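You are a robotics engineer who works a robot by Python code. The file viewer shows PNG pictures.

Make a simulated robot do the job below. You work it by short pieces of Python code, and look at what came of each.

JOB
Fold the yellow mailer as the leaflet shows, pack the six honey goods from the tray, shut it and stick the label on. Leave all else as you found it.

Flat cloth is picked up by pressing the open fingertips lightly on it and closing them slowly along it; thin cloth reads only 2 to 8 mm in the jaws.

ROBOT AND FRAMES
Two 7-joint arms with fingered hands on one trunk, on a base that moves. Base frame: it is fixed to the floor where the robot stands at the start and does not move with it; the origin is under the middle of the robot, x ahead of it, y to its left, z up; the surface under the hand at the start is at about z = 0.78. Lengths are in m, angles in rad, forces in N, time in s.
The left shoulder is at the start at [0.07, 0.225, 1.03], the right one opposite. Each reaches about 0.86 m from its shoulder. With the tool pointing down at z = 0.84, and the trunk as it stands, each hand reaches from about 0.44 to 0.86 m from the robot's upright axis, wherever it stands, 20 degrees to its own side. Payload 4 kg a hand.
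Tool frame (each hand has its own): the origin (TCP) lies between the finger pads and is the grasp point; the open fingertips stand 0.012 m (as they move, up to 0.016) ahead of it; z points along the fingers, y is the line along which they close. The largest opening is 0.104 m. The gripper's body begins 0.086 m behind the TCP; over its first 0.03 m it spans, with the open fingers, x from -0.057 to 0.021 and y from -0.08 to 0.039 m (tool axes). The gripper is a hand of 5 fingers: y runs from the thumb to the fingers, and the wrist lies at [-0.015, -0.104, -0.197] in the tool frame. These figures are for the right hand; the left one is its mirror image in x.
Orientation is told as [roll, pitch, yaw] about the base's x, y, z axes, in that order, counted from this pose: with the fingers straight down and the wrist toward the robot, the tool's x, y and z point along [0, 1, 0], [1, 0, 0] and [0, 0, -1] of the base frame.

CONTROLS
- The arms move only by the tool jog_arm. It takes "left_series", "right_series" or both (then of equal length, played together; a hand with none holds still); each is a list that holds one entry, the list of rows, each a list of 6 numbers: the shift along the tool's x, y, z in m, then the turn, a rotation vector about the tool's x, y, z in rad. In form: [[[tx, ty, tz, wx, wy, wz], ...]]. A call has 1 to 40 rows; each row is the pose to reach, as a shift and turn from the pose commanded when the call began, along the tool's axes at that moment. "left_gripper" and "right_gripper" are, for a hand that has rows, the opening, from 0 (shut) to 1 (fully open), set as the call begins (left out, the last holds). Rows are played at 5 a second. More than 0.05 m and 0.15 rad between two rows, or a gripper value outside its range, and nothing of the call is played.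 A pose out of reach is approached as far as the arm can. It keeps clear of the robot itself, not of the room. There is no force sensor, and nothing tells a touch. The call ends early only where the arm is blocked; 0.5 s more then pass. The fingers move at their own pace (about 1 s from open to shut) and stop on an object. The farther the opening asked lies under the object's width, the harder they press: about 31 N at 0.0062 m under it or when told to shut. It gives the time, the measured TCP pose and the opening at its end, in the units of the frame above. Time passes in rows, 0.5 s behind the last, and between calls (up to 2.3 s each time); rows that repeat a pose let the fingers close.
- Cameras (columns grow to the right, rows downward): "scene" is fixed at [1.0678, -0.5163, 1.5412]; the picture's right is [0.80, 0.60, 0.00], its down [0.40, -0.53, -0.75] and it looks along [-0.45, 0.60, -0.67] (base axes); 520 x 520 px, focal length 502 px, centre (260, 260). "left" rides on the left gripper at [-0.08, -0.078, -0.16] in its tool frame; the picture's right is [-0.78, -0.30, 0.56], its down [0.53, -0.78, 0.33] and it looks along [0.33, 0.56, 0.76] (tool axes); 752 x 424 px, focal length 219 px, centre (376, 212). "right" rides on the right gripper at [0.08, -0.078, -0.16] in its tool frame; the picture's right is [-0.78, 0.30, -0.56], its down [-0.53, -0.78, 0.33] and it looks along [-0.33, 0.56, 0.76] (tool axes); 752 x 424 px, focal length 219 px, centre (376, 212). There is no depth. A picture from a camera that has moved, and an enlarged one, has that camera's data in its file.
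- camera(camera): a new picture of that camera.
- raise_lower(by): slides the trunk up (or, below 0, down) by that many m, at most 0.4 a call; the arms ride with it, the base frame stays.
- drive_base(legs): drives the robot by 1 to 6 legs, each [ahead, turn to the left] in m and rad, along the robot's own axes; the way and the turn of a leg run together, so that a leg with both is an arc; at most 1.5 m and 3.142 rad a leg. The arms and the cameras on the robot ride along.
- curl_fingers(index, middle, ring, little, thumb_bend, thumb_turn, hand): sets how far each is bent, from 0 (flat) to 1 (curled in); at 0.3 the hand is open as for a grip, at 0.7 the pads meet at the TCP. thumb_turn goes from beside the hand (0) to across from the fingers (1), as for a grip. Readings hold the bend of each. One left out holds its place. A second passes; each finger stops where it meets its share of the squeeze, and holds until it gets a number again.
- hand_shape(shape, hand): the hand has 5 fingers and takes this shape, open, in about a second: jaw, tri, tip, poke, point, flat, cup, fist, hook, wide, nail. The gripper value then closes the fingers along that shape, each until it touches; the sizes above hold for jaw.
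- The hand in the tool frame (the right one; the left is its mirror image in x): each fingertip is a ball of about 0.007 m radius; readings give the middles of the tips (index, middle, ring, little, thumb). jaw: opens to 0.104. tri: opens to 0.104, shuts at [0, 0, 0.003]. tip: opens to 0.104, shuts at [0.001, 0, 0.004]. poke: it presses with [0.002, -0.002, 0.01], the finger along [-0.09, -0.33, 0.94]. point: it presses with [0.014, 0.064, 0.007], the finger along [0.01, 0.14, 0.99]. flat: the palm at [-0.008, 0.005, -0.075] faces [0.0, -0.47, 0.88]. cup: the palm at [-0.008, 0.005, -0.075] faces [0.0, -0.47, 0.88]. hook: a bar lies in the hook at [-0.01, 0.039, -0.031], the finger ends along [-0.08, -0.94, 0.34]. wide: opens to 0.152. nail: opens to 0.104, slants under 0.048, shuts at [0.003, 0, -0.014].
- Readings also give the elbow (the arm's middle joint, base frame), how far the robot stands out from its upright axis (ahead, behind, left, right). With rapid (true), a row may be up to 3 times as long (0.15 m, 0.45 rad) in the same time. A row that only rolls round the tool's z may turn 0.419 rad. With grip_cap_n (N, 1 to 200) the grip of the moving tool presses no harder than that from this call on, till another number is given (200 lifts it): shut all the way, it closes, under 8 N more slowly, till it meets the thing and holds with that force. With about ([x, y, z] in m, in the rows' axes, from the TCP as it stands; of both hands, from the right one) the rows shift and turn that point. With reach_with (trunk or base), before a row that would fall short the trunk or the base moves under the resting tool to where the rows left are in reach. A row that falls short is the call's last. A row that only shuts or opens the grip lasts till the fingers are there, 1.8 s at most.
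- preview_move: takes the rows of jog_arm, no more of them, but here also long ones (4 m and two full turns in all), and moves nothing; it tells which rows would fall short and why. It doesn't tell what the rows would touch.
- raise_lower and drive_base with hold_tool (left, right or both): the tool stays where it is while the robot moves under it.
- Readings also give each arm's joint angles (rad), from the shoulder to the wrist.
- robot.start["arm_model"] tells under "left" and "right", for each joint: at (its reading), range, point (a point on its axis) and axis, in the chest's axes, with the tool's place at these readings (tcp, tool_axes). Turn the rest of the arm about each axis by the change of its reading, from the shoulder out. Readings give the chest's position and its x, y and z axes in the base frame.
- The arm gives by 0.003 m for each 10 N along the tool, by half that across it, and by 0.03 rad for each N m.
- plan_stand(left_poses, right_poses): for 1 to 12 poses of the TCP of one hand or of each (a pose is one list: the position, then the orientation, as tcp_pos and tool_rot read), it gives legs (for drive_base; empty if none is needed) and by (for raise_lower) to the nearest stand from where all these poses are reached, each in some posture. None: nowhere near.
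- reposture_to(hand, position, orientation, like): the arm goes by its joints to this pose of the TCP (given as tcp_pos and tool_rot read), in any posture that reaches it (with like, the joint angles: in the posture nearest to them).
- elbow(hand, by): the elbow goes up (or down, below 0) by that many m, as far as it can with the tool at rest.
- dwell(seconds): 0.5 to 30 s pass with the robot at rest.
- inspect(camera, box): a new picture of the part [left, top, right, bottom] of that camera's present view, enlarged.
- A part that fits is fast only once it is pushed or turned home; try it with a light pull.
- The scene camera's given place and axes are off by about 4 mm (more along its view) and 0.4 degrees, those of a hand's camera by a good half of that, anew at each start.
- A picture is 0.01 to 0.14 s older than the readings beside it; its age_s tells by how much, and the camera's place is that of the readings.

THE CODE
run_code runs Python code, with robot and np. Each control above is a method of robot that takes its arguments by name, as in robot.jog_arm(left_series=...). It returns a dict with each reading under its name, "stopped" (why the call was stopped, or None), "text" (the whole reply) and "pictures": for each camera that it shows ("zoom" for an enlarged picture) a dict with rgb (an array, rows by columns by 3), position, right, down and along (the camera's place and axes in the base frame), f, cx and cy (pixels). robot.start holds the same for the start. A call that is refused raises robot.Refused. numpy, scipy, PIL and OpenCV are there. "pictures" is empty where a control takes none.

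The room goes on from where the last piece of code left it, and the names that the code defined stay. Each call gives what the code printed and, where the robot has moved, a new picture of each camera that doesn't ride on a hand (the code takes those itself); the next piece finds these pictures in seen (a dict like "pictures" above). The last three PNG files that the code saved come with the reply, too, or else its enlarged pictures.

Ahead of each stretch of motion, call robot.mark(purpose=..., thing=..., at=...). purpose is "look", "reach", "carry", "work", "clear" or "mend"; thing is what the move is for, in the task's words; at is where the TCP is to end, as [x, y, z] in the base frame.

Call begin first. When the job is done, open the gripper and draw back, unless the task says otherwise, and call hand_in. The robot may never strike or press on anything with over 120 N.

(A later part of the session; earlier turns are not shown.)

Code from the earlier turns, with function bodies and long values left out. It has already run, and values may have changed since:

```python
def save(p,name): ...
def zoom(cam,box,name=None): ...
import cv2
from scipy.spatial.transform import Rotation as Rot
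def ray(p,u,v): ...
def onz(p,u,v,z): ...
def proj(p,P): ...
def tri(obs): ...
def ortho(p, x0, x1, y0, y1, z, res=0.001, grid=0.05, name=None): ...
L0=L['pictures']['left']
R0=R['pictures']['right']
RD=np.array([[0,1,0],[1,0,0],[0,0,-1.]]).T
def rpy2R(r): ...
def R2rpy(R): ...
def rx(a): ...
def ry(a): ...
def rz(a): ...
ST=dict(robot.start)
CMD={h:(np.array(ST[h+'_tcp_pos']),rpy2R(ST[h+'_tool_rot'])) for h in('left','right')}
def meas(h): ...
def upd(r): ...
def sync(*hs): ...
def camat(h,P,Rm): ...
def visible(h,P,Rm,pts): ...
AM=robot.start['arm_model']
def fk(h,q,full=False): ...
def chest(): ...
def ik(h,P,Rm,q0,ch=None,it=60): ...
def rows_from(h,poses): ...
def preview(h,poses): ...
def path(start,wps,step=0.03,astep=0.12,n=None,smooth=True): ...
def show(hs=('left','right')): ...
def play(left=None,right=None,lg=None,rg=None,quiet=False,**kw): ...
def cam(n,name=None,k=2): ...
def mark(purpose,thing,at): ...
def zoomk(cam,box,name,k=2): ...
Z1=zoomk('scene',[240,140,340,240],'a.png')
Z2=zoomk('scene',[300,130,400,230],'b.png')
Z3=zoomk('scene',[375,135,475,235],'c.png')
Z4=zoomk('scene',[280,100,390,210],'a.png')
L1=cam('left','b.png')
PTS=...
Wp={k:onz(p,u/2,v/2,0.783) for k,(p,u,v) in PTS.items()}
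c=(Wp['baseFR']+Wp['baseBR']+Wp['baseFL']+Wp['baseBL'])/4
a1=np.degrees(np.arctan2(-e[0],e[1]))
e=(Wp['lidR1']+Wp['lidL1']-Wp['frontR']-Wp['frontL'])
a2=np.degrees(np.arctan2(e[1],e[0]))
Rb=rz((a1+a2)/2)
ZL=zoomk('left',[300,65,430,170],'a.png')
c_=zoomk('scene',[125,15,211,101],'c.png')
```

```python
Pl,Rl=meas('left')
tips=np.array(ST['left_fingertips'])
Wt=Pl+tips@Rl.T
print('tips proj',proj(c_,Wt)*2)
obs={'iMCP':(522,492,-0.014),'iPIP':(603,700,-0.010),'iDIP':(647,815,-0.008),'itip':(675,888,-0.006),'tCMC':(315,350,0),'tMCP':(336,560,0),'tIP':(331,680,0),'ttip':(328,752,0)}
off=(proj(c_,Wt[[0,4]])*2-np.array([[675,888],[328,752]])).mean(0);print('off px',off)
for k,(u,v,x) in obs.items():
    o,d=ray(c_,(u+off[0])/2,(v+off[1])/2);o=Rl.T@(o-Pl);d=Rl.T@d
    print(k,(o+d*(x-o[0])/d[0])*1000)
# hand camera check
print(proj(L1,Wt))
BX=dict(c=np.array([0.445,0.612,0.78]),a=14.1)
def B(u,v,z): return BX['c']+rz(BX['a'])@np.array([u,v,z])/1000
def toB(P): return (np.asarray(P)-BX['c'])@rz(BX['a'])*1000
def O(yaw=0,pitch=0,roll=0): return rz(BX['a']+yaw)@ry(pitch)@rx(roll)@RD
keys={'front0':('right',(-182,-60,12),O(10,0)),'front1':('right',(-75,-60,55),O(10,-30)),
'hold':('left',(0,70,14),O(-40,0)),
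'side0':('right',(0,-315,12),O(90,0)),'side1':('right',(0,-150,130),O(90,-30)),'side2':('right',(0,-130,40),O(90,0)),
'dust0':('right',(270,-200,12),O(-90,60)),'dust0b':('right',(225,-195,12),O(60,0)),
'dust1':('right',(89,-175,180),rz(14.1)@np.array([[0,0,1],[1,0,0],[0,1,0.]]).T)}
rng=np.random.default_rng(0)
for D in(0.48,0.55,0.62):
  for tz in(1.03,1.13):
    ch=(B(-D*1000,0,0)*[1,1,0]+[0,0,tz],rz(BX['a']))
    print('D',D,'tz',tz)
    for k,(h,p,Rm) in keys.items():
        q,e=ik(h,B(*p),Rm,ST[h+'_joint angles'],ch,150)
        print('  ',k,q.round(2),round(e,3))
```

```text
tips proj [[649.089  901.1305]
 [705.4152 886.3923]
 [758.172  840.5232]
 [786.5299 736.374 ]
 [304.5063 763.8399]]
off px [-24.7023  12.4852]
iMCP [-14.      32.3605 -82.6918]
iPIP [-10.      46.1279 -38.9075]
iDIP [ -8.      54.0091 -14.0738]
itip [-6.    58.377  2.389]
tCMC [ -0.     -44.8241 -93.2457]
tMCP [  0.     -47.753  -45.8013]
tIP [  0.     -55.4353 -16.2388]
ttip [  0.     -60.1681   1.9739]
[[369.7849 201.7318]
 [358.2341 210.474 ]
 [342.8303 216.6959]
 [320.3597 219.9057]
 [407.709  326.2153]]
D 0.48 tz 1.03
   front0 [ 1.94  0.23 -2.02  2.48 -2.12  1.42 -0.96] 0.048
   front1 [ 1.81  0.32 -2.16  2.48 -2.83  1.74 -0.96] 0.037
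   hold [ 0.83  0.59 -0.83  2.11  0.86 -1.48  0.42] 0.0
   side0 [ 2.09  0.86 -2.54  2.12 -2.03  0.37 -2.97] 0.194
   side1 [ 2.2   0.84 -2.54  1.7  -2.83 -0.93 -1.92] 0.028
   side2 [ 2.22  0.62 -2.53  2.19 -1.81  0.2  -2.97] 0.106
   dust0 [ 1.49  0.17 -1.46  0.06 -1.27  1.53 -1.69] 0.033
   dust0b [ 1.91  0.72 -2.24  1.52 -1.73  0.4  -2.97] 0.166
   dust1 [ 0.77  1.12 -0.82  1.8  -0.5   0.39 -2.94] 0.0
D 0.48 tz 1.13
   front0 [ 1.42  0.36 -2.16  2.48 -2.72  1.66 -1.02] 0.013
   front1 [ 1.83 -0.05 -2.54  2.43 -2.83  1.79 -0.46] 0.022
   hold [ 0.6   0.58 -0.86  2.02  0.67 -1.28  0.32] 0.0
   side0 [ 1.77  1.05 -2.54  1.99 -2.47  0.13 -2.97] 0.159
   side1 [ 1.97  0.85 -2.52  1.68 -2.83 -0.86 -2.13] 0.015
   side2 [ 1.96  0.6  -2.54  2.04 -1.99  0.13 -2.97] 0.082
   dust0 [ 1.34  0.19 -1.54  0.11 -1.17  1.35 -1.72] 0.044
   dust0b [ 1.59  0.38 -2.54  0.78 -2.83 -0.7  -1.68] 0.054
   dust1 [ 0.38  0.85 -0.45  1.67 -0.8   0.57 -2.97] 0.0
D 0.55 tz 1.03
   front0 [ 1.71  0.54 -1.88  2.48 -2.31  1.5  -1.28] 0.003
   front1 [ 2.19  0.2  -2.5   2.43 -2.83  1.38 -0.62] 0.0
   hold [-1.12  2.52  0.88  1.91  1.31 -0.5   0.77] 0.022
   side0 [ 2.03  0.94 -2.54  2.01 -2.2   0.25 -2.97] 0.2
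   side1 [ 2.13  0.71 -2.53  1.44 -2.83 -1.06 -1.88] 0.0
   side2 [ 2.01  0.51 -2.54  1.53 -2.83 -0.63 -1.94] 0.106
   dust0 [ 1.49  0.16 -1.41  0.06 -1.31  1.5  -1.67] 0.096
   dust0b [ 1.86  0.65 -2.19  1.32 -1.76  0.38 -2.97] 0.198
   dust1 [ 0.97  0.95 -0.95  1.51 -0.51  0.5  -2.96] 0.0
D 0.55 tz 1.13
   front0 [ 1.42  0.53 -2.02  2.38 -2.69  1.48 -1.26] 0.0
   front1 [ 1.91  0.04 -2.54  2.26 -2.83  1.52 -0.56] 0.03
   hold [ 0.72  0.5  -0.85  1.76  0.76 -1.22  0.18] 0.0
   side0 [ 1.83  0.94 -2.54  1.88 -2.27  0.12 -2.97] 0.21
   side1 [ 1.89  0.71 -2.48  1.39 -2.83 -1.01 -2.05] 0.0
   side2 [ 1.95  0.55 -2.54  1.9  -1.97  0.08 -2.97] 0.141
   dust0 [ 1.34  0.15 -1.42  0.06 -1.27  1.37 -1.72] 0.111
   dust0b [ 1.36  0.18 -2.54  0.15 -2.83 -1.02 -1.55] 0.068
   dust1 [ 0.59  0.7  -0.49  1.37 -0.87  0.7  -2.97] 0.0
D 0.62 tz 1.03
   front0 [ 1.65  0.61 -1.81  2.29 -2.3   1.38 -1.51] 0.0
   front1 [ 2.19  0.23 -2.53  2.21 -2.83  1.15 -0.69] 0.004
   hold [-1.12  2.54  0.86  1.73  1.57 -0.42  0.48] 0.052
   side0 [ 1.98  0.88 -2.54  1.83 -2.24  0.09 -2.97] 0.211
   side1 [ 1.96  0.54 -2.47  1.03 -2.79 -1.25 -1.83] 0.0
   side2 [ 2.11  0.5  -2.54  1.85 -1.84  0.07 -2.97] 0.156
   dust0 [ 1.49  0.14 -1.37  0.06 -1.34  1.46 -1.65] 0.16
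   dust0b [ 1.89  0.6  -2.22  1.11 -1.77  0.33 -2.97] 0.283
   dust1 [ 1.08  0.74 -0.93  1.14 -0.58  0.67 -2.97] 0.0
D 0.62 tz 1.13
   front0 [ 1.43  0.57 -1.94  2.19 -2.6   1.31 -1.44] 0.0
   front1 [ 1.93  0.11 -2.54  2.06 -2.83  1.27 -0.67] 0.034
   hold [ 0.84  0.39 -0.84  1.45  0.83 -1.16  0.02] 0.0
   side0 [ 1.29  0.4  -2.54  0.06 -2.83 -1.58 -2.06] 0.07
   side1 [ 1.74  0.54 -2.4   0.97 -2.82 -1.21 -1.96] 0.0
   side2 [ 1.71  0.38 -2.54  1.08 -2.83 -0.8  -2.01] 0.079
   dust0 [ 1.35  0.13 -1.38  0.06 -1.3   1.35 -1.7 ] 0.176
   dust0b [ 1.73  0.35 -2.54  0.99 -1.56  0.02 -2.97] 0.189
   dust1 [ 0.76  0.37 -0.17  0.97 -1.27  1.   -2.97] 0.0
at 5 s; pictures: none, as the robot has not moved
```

```python
from scipy.optimize import least_squares
_A={h:(np.array(AM[h]['axis'])/np.linalg.norm(AM[h]['axis'],axis=1)[:,None],np.array(AM[h]['point']),np.array(AM[h]['at']),np.array(AM[h]['tcp']),np.array(AM[h]['tool_axes']).T) for h in AM}
def rod(a,t):
    K=np.array([[0,-a[2],a[1]],[a[2],0,-a[0]],[-a[1],a[0],0]]);return np.eye(3)+np.sin(t)*K+(1-np.cos(t))*K@K
def fk(h,q,full=False):
    ax,pt,at,tcp,ta=_A[h];Rr=np.eye(3);t=np.zeros(3);pts=np.zeros((7,3));axs=np.zeros((7,3))
    for i in range(7):
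        pts[i]=Rr@pt[i]+t;axs[i]=Rr@ax[i];Ri=rod(ax[i],q[i]-at[i]);t=t+Rr@(pt[i]-Ri@pt[i]);Rr=Rr@Ri
    return (Rr@tcp+t,Rr@ta,pts,axs) if full else (Rr@tcp+t,Rr@ta)
RG=np.array(AM['left']['range']);QM=RG.mean(1);QH=(RG[:,1]-RG[:,0])/2
def ik2(h,P,Rm,q0,ch=None):
    cp,cR=ch or chest(); P=cR.T@(P-cp);Rm=cR.T@Rm
    def f(q):
        p,r=fk(h,q);E=Rm@r.T
        w=Rot.from_matrix(E).as_rotvec()
        return np.r_[P-p,0.3*w,0.004*((q-QM)/QH)**3]
    s=least_squares(f,np.clip(q0,RG[:,0]+.04,RG[:,1]-.04),bounds=(RG[:,0]+.03,RG[:,1]-.03),max_nfev=60)
    return s.x,np.linalg.norm(s.fun[:6]),cp+cR@fk(h,s.x,True)[2][3]
qA=np.array([0.9,0.7,-0.9,1.8,0.9,-1.4,0.4]);qB=np.array([1.5,0.7,-1.3,1.8,-1.8,1.5,-2.0])
for D in(0.46,0.54,0.62):
  for tz in(1.08,):
    ch=(B(-D*1000,0,0)*[1,1,0]+[0,0,tz],rz(BX['a']))
    print('D',D,'tz',tz)
    for k,(h,p,Rm) in keys.items():
        s=''
        for q0 in(qA,qB):
            q,e,el=ik2(h,B(*p),Rm,q0,ch);s+=' %s %.3f %s |'%(q.round(1),e,toB(el).round(0))
        print('  ',k,s)
```

```text
D 0.46 tz 1.08
   front0  [ 1.6  0.2 -2.1  2.5  0.7 -1.7  2.2] 0.046 [ -63. -270.  302.] | [ 1.7  0.1 -2.2  2.5 -2.4  1.5 -0.8] 0.046 [ -63. -244.  345.] |
   front1  [-0.   0.3 -0.9  2.5 -0.6 -1.4  0.7] 0.027 [-380. -304.  -21.] | [ 1.9 -0.  -2.5  2.5 -2.8  1.8 -0.5] 0.027 [ -72. -205.  386.] |
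   hold  [ 1.1  0.8 -1.3  2.1  0.8 -1.1  0.7] 0.000 [-168.  443.  189.] | [ 1.4  0.8 -1.7  2.1 -2.3  1.  -2.3] 0.000 [-147.  446.  260.] |
   side0  [ 0.9  1.2 -1.   1.7  1.9 -1.3 -1.2] 0.000 [-277. -525.  220.] | [ 1.9  1.  -2.5  2.2 -2.3  0.3 -3. ] 0.173 [-217. -503.  347.] |
   side1  [ 0.6  0.8 -0.4  1.8  2.  -1.3 -1. ] 0.000 [-242. -467.  130.] | [ 2.1  0.9 -2.5  1.8 -2.8 -0.8 -2.1] 0.031 [-194. -474.  394.] |
   side2  [ 1.1  0.9 -1.2  1.9  1.7 -1.2 -0.7] 0.000 [-187. -469.  208.] | [ 2.1  0.6 -2.5  2.2 -1.9  0.2 -3. ] 0.086 [-147. -411.  425.] |
   dust0  [ 1.4  0.2 -0.7  0.1  1.1 -1.5  1.4] 0.015 [ -67. -273.  249.] | [ 1.4  0.2 -1.3  0.1 -1.4  1.4 -1.7] 0.015 [ -67. -274.  250.] |
   dust0b  [ 1.2  0.5 -1.   1.   1.5 -1.2 -0.8] 0.000 [-114. -374.  195.] | [ 1.9  0.5 -2.5  1.5 -1.6  0.1 -3. ] 0.102 [-111. -381.  385.] |
   dust1  [ 0.3  0.5  0.1  1.8  1.7 -1.   0.7] 0.000 [-293. -381.   25.] | [ 0.3  0.5  0.   1.8 -1.4  0.9 -2.5] 0.000 [-295. -391.   30.] |
D 0.54 tz 1.08
   front0  [ 1.4  0.6 -1.8  2.5  0.6 -1.6  1.8] 0.000 [-187. -387.  244.] | [ 1.6  0.5 -2.   2.5 -2.5  1.5 -1.2] 0.000 [-172. -368.  303.] |
   front1  [ 0.2  0.3 -0.7  2.4 -0.3 -1.3  0.6] 0.000 [-401. -312.  -11.] | [ 2.1  0.1 -2.5  2.4 -2.8  1.5 -0.5] 0.014 [-171. -240.  441.] |
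   hold  [ 1.1  0.7 -1.3  1.9  1.  -1.1  0.5] 0.000 [-225.  417.  189.] | [ 1.5  0.7 -1.8  1.9 -2.1  0.8 -2.5] 0.000 [-203.  419.  285.] |
   side0  [ 1.1  1.  -1.1  1.3  1.9 -1.4 -1.3] 0.000 [-288. -488.  215.] | [ 1.9  1.  -2.5  1.9 -2.3  0.1 -3. ] 0.183 [-275. -488.  346.] |
   side1  [ 0.9  0.7 -0.6  1.5  2.  -1.4 -1.1] 0.000 [-263. -433.  148.] | [ 2.   0.7 -2.5  1.5 -2.8 -1.  -2. ] 0.000 [-238. -438.  400.] |
   side2  [ 1.2  0.7 -1.2  1.5  1.8 -1.3 -0.9] 0.000 [-226. -428.  208.] | [ 2.1  0.6 -2.5  2.  -1.9  0.1 -3. ] 0.115 [-210. -390.  419.] |
   dust0  [ 1.4  0.2 -0.7  0.1  1.1 -1.4  1.5] 0.078 [-145. -266.  253.] | [ 1.4  0.2 -1.3  0.1 -1.5  1.3 -1.6] 0.078 [-145. -266.  253.] |
   dust0b  [ 1.4  0.1 -0.8  0.1  1.4 -1.2 -1.2] 0.020 [-145. -260.  253.] | [ 1.8  0.4 -2.5  1.3 -1.6  0.1 -3. ] 0.137 [-173. -355.  362.] |
   dust1  [ 0.5  0.4 -0.   1.5  1.7 -1.   0.5] 0.000 [-303. -360.   49.] | [ 0.5  0.5 -0.1  1.5 -1.4  1.  -2.6] 0.000 [-305. -371.   53.] |
D 0.62 tz 1.08
   front0  [ 1.3  0.6 -1.7  2.3  0.6 -1.5  1.5] 0.000 [-280. -403.  230.] | [ 1.5  0.6 -1.9  2.3 -2.5  1.4 -1.5] 0.000 [-267. -394.  282.] |
   front1  [ 0.5  0.4 -0.8  2.2 -0.1 -1.3  0.8] 0.000 [-396. -349.   35.] | [ 2.1  0.2 -2.5  2.1 -2.8  1.2 -0.7] 0.019 [-254. -266.  441.] |
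   hold  [ 1.2  0.5 -1.2  1.5  1.1 -1.   0.2] 0.000 [-279.  378.  189.] | [ 1.5  0.6 -1.8  1.5 -1.8  0.7 -2.8] 0.000 [-260.  383.  287.] |
   side0  [ 1.2  0.7 -1.1  0.8  1.9 -1.5 -1.5] 0.000 [-295. -421.  221.] | [ 1.4  0.4 -2.5  0.1 -2.8 -1.7 -2. ] 0.081 [-253. -347.  221.] |
   side1  [ 1.1  0.5 -0.7  1.   2.  -1.5 -1.3] 0.000 [-285. -383.  182.] | [ 1.8  0.6 -2.4  1.  -2.8 -1.2 -1.9] 0.000 [-269. -387.  364.] |
   side2  [ 1.3  0.5 -1.2  1.1  1.8 -1.3 -1.1] 0.000 [-264. -369.  216.] | [ 1.8  0.4 -2.5  1.1 -2.8 -0.9 -1.9] 0.089 [-245. -340.  355.] |
   dust0  [ 1.4  0.1 -0.6  0.1  1.  -1.3  1.5] 0.142 [-225. -260.  255.] | [ 1.4  0.2 -1.2  0.1 -1.5  1.2 -1.6] 0.142 [-225. -260.  255.] |
   dust0b  [ 1.4  0.1 -0.7  0.1  1.3 -1.1 -1.2] 0.084 [-224. -253.  255.] | [ 1.7  0.4 -2.4  1.1 -1.6  0.1 -3. ] 0.176 [-238. -329.  338.] |
   dust1  [ 0.8  0.3 -0.1  1.1  1.7 -1.1  0.3] 0.000 [-315. -332.   93.] | [ 0.8  0.4 -0.1  1.1 -1.4  1.  -2.8] 0.000 [-317. -342.   97.] |
at 5 s; pictures: none, as the robot has not moved
```

```python
g=B(-570,0,0); x,y,hd=ST['chest position'][0],ST['chest position'][1],ST['robot x, y, heading'][2]
a=np.arctan2(g[1]-y,g[0]-x);d=np.hypot(g[1]-y,g[0]-x)
legs=[[0,float(a-hd)],[float(d),0],[0,float(np.radians(BX['a'])-a)]];print(legs)
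mark('reach','yellow mailer',B(-120,-280,340))
r=upd(robot.drive_base(legs=legs));print(r['stopped'],r['robot x, y, heading'],r['chest position'],r['stands out']);sync();show()
print(toB(ST['chest position']))
L2=cam('left','a.png');R2=cam('right','b.png')
```

```text
[[0, 1.103587393810784], [0.5320846504980251, 0], [0, -0.8544959692795837]]
None [-0.1137, 0.4822, 0.249] [-0.1121, 0.4807, 1.0315] [0.516, 0.27, 0.614, 0.588]
left tcp [0.1482 0.9951 0.977 ] rpy [-0.1  0.  14.5] err mm [0. 0. 0.] deg [0. 0. 0.] gap 0.1037 q [ 0.08  1.25  0.72  2.17  1.42 -1.83  0.39]
right tcp [0.3919 0.3207 1.1208] rpy [ -0.1 -20.    2.6] err mm [0. 0. 0.] deg [0. 0. 0.] gap 0.1039 q [ 2.25  1.16 -1.38  2.21 -1.81  1.72 -2.  ]
[-572.3024    8.3737  251.5   ]
at 14 s; pictures: scene, a.png, b.png
```

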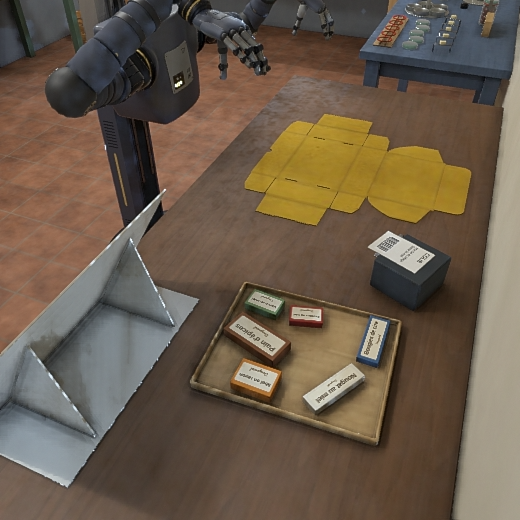

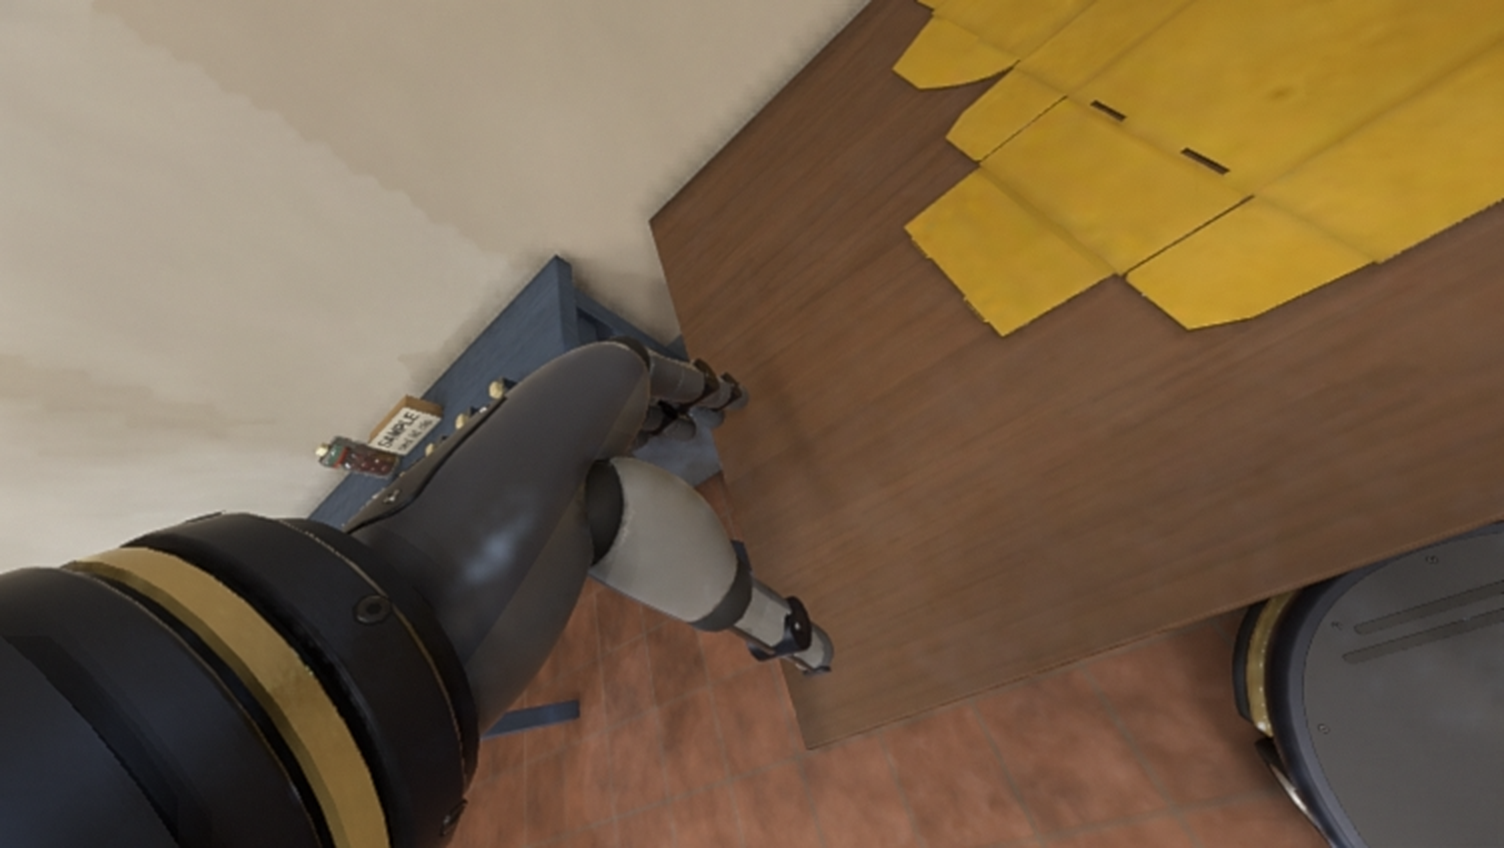

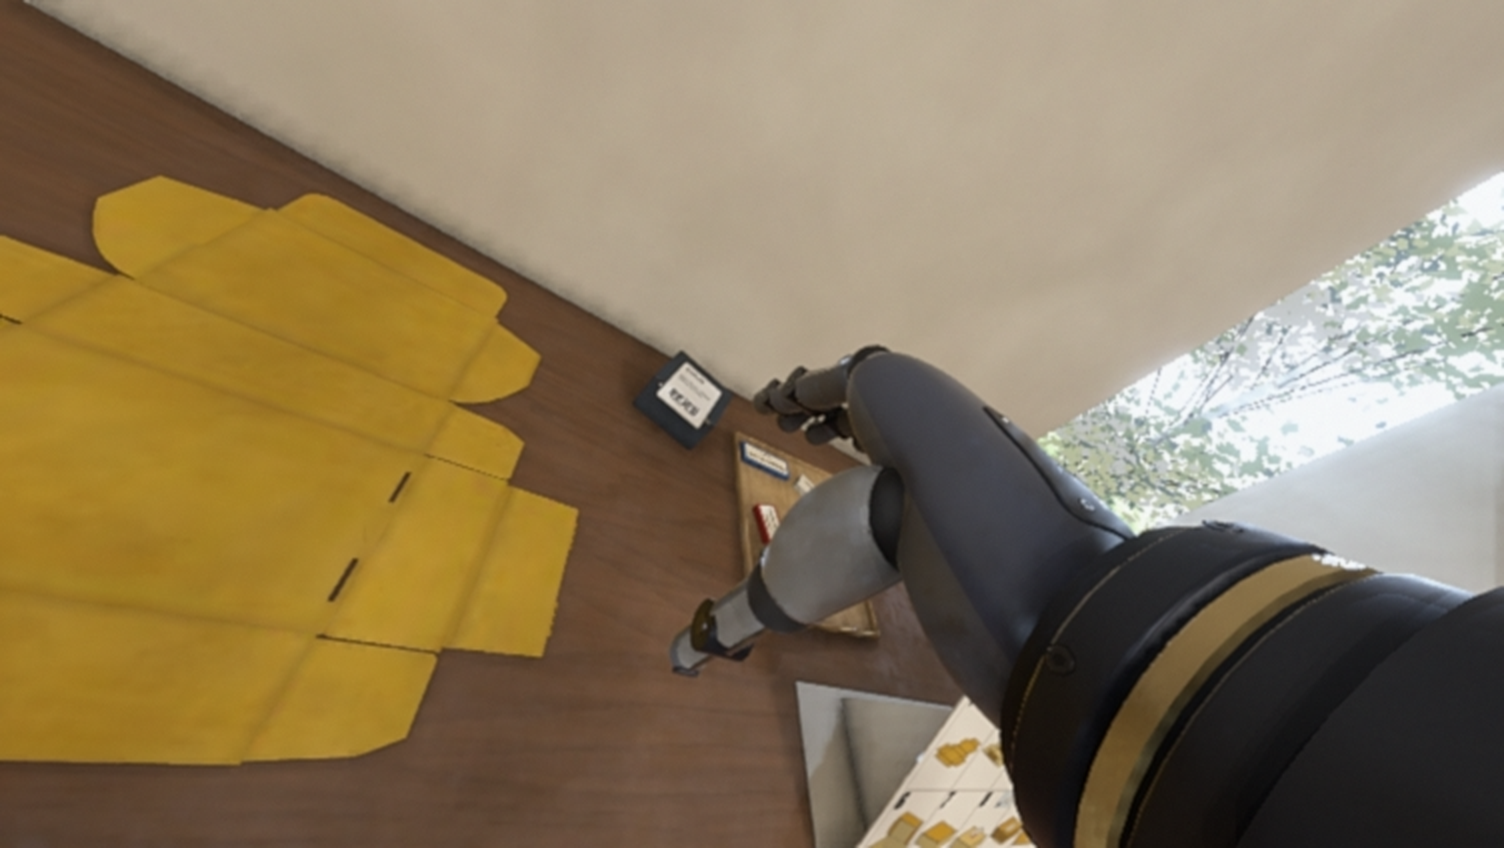

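```python
def mir(poly): return [(u,-v) for u,v in poly]
earF=[(-92,-132.5),(-92,-210),(-95,-215),(-147,-215),(-160,-188),(-163,-132.5)]
dust=[(168,-125),(171,-137),(177.5,-149),(190,-162),(204,-174),(221,-184.5),(240.5,-194),(305.5,-194),(330,-125)]
inner=[(-81.5,-223),(-81.5,-298.5),(-63,-298.5),(-62,-301.5),(-31,-301.5),(-30,-298.5),(30,-298.5),(31,-301.5),(62,-301.5),(63,-298.5),(81.5,-298.5),(81.5,-223)]
tuck=[(337,-119),(388,-119),(399,-116),(407,-108),(409.7,-97),(409.7,97),(407,108),(399,116),(388,119),(337,119)]
front=[(-89,-132.5),(-166,-132.5),(-166,-11),(-158,-8),(-155,0),(-158,8),(-166,11),(-166,132.5),(-89,132.5)]
# name: parent, hinge point(u,v), outward dir, polygon
PAN={'base':(None,None,None,[(-89,-136),(-89,136),(89,136),(89,-136)]),
'front':('base',(-89,0),(-1,0),front),'back':('base',(89,0),(1,0),[(89,-132.5),(166,-132.5),(166,132.5),(89,132.5)]),
'lid':('back',(166,0),(1,0),[(166,-125),(337,-125),(337,125),(166,125)]),'tuck':('lid',(337,0),(1,0),tuck)}
for s,m,sg in(('R',lambda p:p,-1),('L',mir,1)):
    PAN['earF'+s]=('front',(0,132.5*sg),(0,sg),m(earF))
    PAN['earB'+s]=('back',(0,132.5*sg),(0,sg),m([(-u,v) for u,v in earF]))
    PAN['out'+s]=('base',(0,136*sg),(0,sg),m([(-88.5,-136),(-88.5,-215),(88.5,-215),(88.5,-136)]))
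    PAN['strip'+s]=('out'+s,(0,215*sg),(0,sg),m([(-81.5,-215),(-81.5,-223),(81.5,-223),(81.5,-215)]))
    PAN['in'+s]=('strip'+s,(0,223*sg),(0,sg),m(inner))
    PAN['dust'+s]=('lid',(0,125*sg),(0,sg),m(dust))
ANG={k:0. for k in PAN}
def frames(ang):
    F={}
    for k,(par,hp,d,poly) in PAN.items():
        if par is None: F[k]=(np.eye(3),np.zeros(3));continue
        ax=np.cross([d[0],d[1],0],[0,0,1.]);Ri=rod(ax,np.radians(ang.get(k,0)));p=np.array([hp[0],hp[1],1.5])
        Rp,tp=F[par];F[k]=(Rp@Ri,tp+Rp@(p-Ri@p))
    return F
def pp_(k,u,v,z=1.5,ang=None):
    Rr,t=frames(ang or ANG)[k];return Rr@np.array([u,v,z])+t
def Bw(p): return BX['c']+np.asarray(p,float)@rz(BX['a']).T/1000
def ymask(rgb):
    f=cv2.GaussianBlur(rgb.astype(np.float32),(0,0),0.7)
    return (f[...,0]+f[...,1])/2-f[...,2]
def contour_pts(p,step=4):
    y=ymask(p['rgb']);hi=np.percentile(y[y>70],50);thr=(hi+25)/2
    y2=cv2.resize(y,None,fx=3,fy=3,interpolation=cv2.INTER_CUBIC)
    m=(y2>thr).astype(np.uint8)
    cs,_=cv2.findContours(m,cv2.RETR_EXTERNAL,cv2.CHAIN_APPROX_NONE)
    pts=np.concatenate([c[:,0] for c in cs if len(c)>600])[::step*3]
    pts=(pts+0.5)/3;H_,W_=y.shape
    return pts[(pts[:,0]>3)&(pts[:,0]<W_-3)&(pts[:,1]>3)&(pts[:,1]<H_-3)]
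segs=[]
for k,(par,hp,d,poly) in PAN.items():
    for i in range(len(poly)): segs.append((poly[i],poly[(i+1)%len(poly)]))
segs=np.array(segs,float)
def segdist(q,segs):
    a=segs[:,0];b=segs[:,1]-a
    t=np.clip(((q[:,None]-a)*b).sum(-1)/(b*b).sum(-1),0,1)
    D=np.linalg.norm(q[:,None]-a-t[...,None]*b,axis=-1);return D.min(1)
views=[('scene',z) for z in(Z1,Z2,Z3,Z4)]+[('left',L0),('right',R0),('left',ZL)]
views+=[('left',zoom('left',[440,0,752,176])),('right',zoom('right',[0,70,300,240])),('right',zoom('right',[0,220,300,390]))]
VP=[(n,p,contour_pts(p)) for n,p in views]
def corr(p,x):
    # x: 3 shift (m, camera axes) + 3 rotvec (camera axes)
    M=np.stack([p['right'],p['down'],p['along']],1);M2=M@Rot.from_rotvec(x[3:]).as_matrix()
    q=dict(p);q['position']=np.array(p['position'])+M@x[:3];q['right'],q['down'],q['along']=M2.T;return q
def back(p,uv,z):
    d=p['along']+np.outer((uv[:,0]-p['cx'])/p['f'],p['right'])+np.outer((uv[:,1]-p['cy'])/p['f'],p['down'])
    return p['position']+d*((z-p['position'][2])/d[:,2])[:,None]
def res(x,verbose=False):
    out=[]
    for n,p,uv in VP:
        i={'scene':0,'left':1,'right':2}[n];q=corr(p,x[5+6*i:11+6*i])
        Pw=back(q,uv,x[3]);b=((Pw-[x[0],x[1],0])@rz(x[2]))[:,:2]*1000/x[4]
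        r=segdist(b,segs);out.append(r*np.sqrt(30/len(r))/0.7)
        if verbose: print(n,len(r),np.median(r).round(2),np.percentile(r,80).round(2))
    pri=np.r_[[.004,.004,.008],[.007]*3,[.0025]*3,[.004]*3,[.0025]*3,[.004]*3]
    return np.concatenate(out+[x[5:]/pri])
x0=np.r_[0.445,0.612,14.1,0.785,1,np.zeros(18)]
s=least_squares(res,x0,loss='soft_l1',f_scale=0.7,x_scale=np.r_[.001,.001,.1,.001,.001,[.001]*18])
print(s.x[:5],s.x[5:].reshape(3,6));res(s.x,True)
print(np.sqrt(np.diag(np.linalg.inv(s.jac.T@s.jac)))[:5])
```

```text
[ 0.4473  0.6083 14.0297  0.7802  0.9893] [[-0.0007  0.0073  0.0096  0.0006 -0.0015  0.0005]
 [ 0.002  -0.003   0.0086 -0.0018 -0.0047  0.0026]
 [ 0.0011 -0.0025  0.0067  0.0023 -0.0046  0.0006]]
scene 317 0.48 1.46
scene 300 0.45 1.43
scene 320 0.22 0.48
scene 306 0.46 1.3
left 236 1.68 24.22
right 126 0.43 0.92
left 307 0.61 1.29
left 310 0.55 1.12
right 292 0.32 0.68
right 341 0.65 1.35
[0.0014 0.0021 0.0593 0.0014 0.0009]
at 14 s; pictures: 036_zoom.png, 037_zoom.png, 038_zoom.png
```

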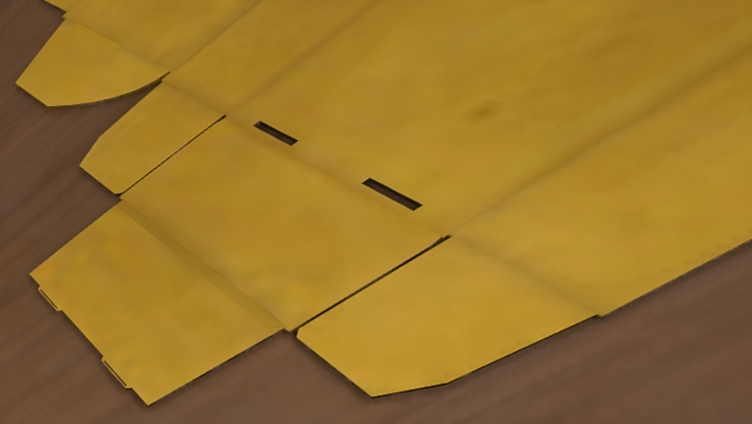

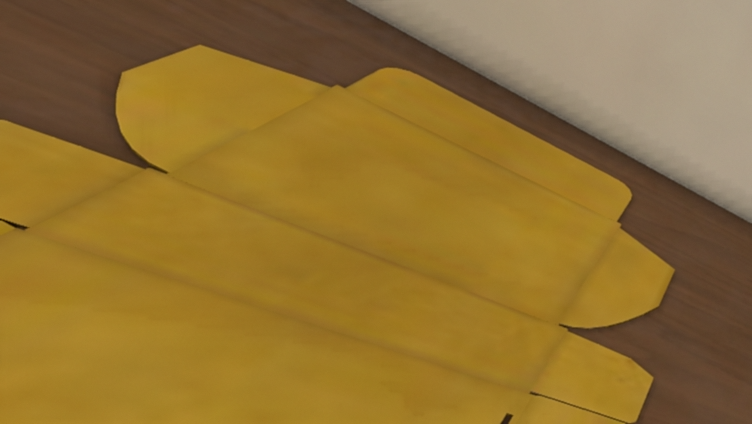

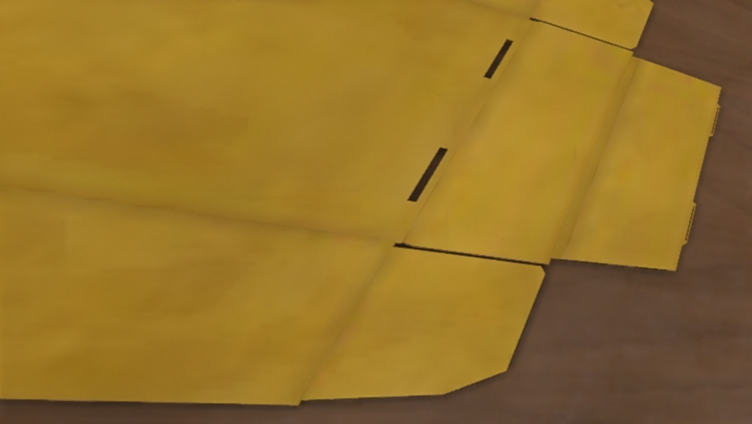

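```python
BX.update(c=np.array([0.4465,0.6095,0.781]),a=14.05)
Pr,Rr=B(-200,-45,110),O(5,0)
q,e,el=ik2('right',Pr,Rr,qA);print(q,e,toB(el))
pl=path(CMD['left'],[(B(-40,170,130),O(-50,0)),(B(15,35,45),O(-70,0))],step=0.04,astep=0.13)
print(len(pl),preview('left',pl))
mark('reach','yellow mailer front wall',Pr)
r=upd(robot.reposture_to(hand='right',position=[float(v) for v in Pr],orientation=[float(v) for v in R2rpy(Rr)],like=[float(v) for v in q]))
print(r['stopped'],r['t']);CMD['right']=(Pr,Rr);show();print(toB(ST['right_elbow']),ST['chest position'])
```

```text
[ 2.0577  0.5345 -1.7598  2.4594  1.2588 -1.4644  1.8853] 0.00013965096680554782 [-238.6446 -362.9345  384.8397]
13 every row is in reach
left fingertips at the last pose, as now bent (base frame): [[0.479, 0.595, 0.822], [0.494, 0.604, 0.821], [0.509, 0.613, 0.825], [0.519, 0.623, 0.844], [0.419, 0.695, 0.823]]
None 18.3
left tcp [0.148  0.9951 0.9771] rpy [-0.1  0.  14.6] err mm [-0.2  0.   0.1] deg [-0.   0.   0.1] gap 0.1037 q [ 0.08  1.26  0.72  2.17  1.42 -1.82  0.39]
right tcp [0.2639 0.518  0.8911] rpy [ 0.1 -0.2 19.2] err mm [0.5 0.7 0.1] deg [ 0.1 -0.1  0.1] gap 0.1039 q [ 2.06  0.54 -1.75  2.46  1.27 -1.47  1.88]
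[-240.5378 -366.3651  382.5   ] [-0.1116, 0.4819, 1.0296]
at 18 s; pictures: scene
```

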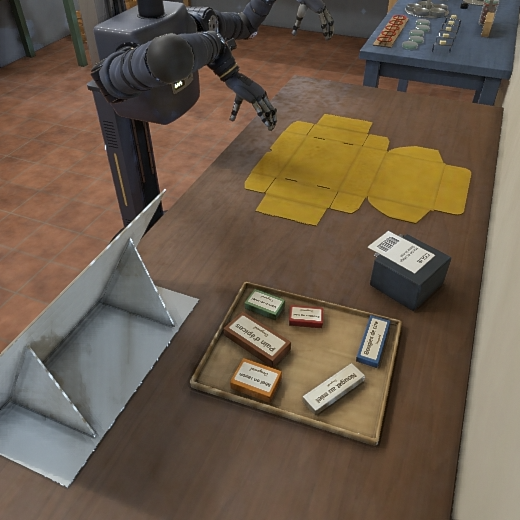

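```python
def tipsB(h):
    P,Rm=meas(h);return toB(P+np.array(ST[h+'_fingertips'])@Rm.T)
pl=path(CMD['left'],[(B(-40,170,130),O(-50,0)),(B(15,35,45),O(-70,0)),(B(15,35,24),O(-70,0))],step=0.04,astep=0.13)
pr=path(CMD['right'],[(B(-202,-45,26),O(0,0))],n=len(pl))
print(preview('right',pr))
mark('reach','yellow mailer base and front wall',B(15,35,24))
play(left=pl,right=pr,rg=0.27)
for h in('left','right'): print(h,np.array(ST[h+'_fingertips'])*1000,ST[h+'_bend'],'\n',tipsB(h).round(1))
R3=cam('right','a.png');L3=cam('left','b.png')
```

```text
every row is in reach
right fingertips at the last pose, as now bent (base frame): [[0.316, 0.537, 0.804], [0.321, 0.52, 0.803], [0.325, 0.504, 0.807], [0.327, 0.489, 0.826], [0.204, 0.503, 0.805]]
left tcp [0.4532 0.6467 0.8049] rpy [ -0.2   0.  -55.7] err mm [ 0.6 -0.4 -0.1] deg [-0.1  0.2  0.2] gap 0.1037 q [ 1.05  0.32 -0.82  1.44  1.22 -1.4  -0.4 ]
right tcp [0.2622 0.5175 0.8068] rpy [-0.1  0.1 14.4] err mm [ 0.7  0.7 -0.2] deg [-0.1  0.   0.3] gap 0.0278 q [ 1.86  0.44 -1.94  2.47  0.97 -1.53  2.11]
left [[ -5.8  57.7   2.8]
 [ 11.2  58.8   4.8]
 [ 28.4  59.8  -0.5]
 [ 42.8  57.6 -19.6]
 [ -0.4 -59.3   1.5]] [0.3, 0.3, 0.3, 0.3, 0.3, 0.97] 
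 [[ 30.  -21.7  21.1]
 [ 46.3 -16.9  19.1]
 [ 62.8 -11.9  24.3]
 [ 75.7  -4.8  43.3]
 [ -5.3  90.   22.4]]
right [[  6.6  20.6   4.4]
 [-11.1  21.1   3.8]
 [-27.2  21.1  -0.1]
 [-43.4  24.2 -11.5]
 [ -0.3 -22.    3. ]] [0.59, 0.59, 0.59, 0.59, 0.59, 1.0] 
 [[-180.6  -37.8   21.4]
 [-180.   -55.5   22. ]
 [-179.9  -71.6   25.9]
 [-176.7  -87.7   37.4]
 [-223.1  -44.9   22.8]]
at 22 s; pictures: scene, a.png, b.png
```

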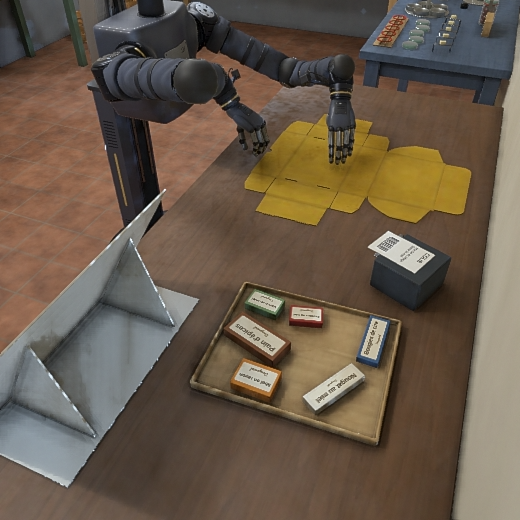

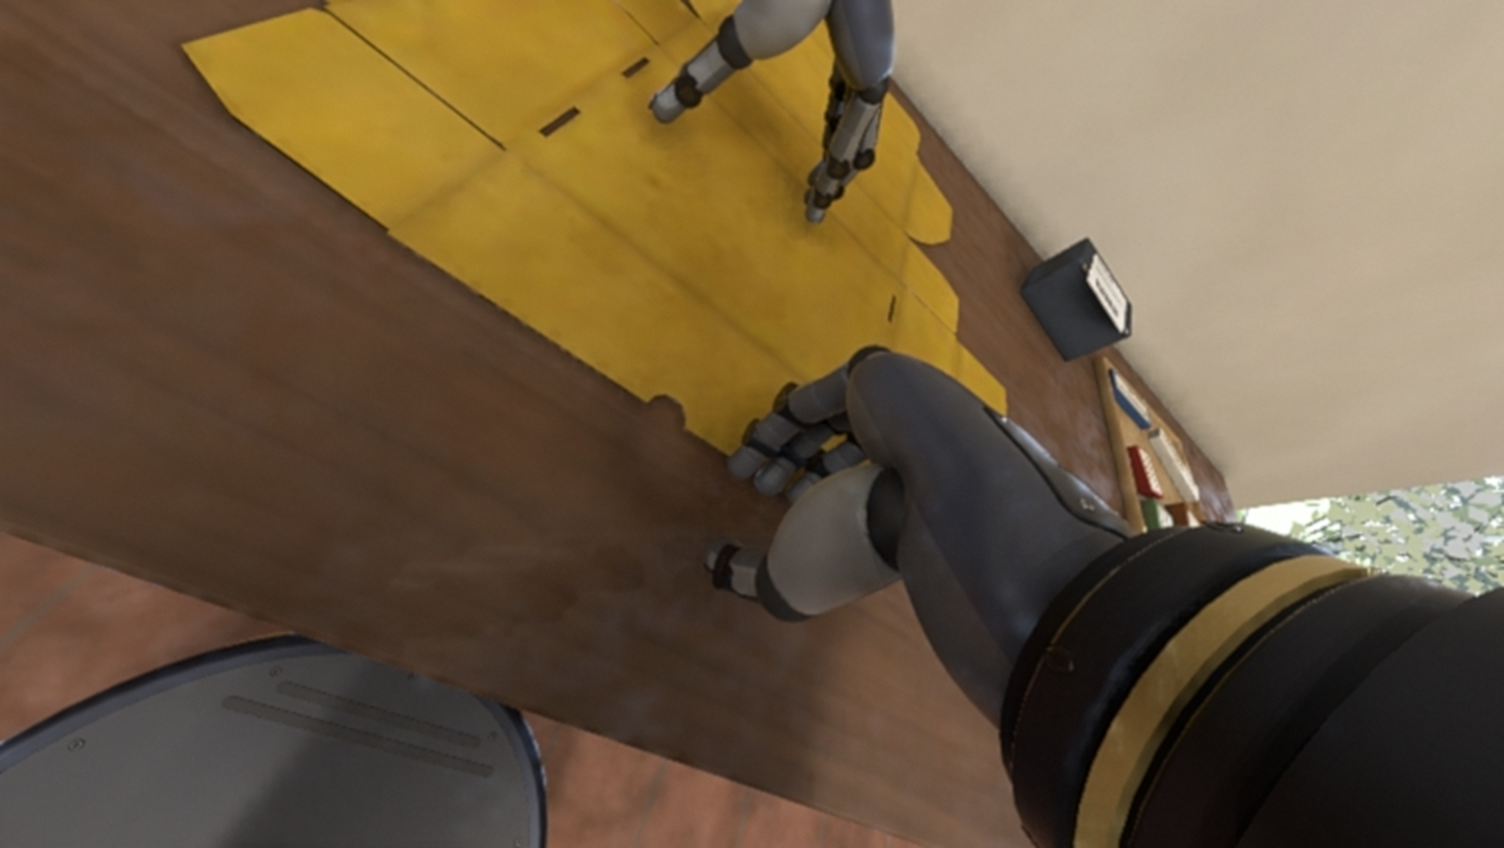

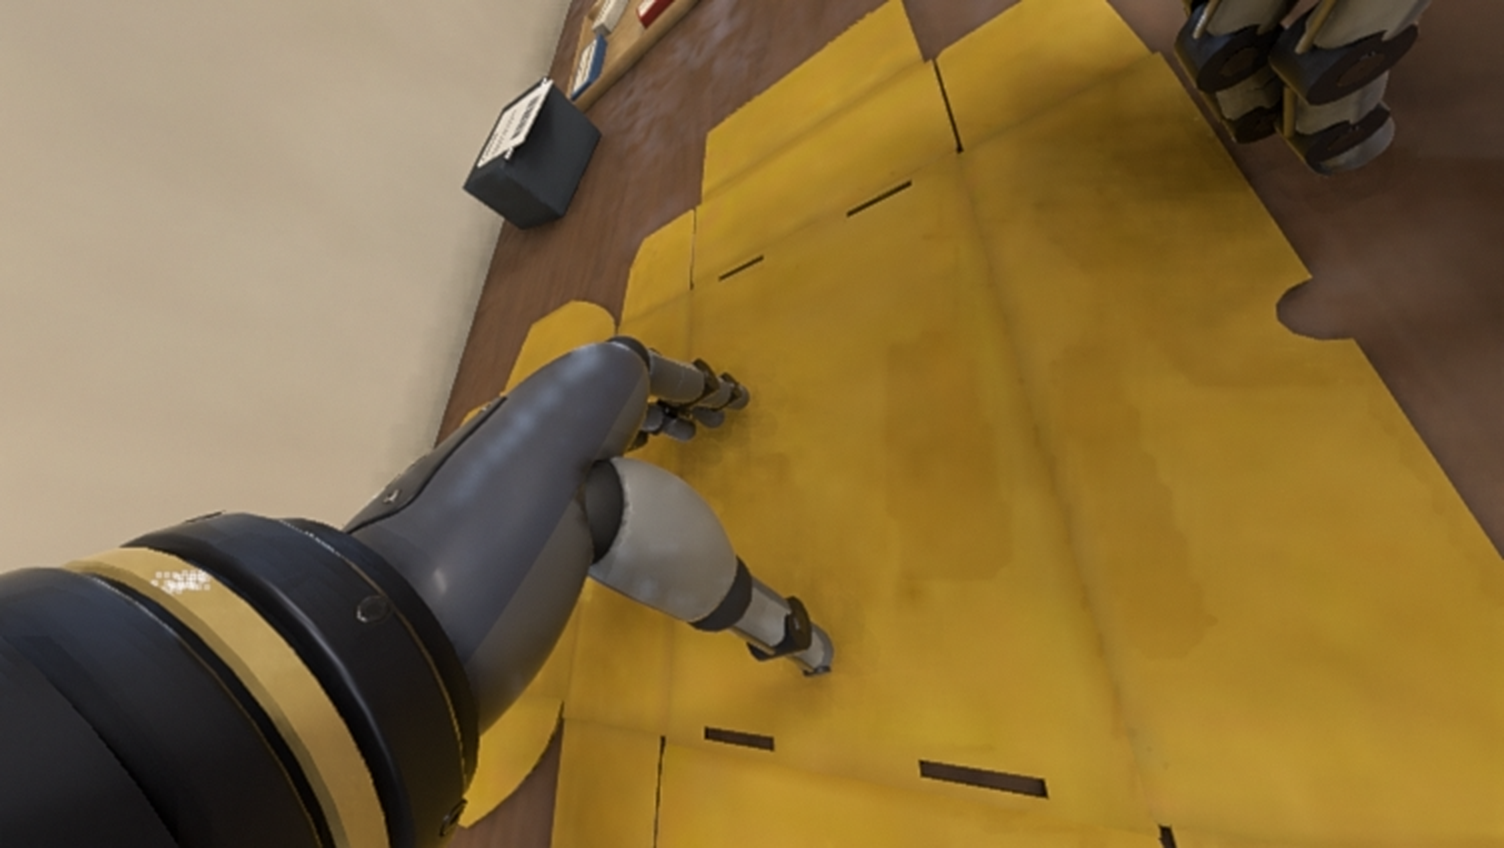

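```python
za=zoomk('left',[580,0,752,100],'a.png')
zb=zoomk('scene',[212,85,292,165],'b.png')
zc=zoomk('right',[300,180,440,310],'c.png')
```

```text
at 22 s; pictures: a.png, b.png, c.png
```

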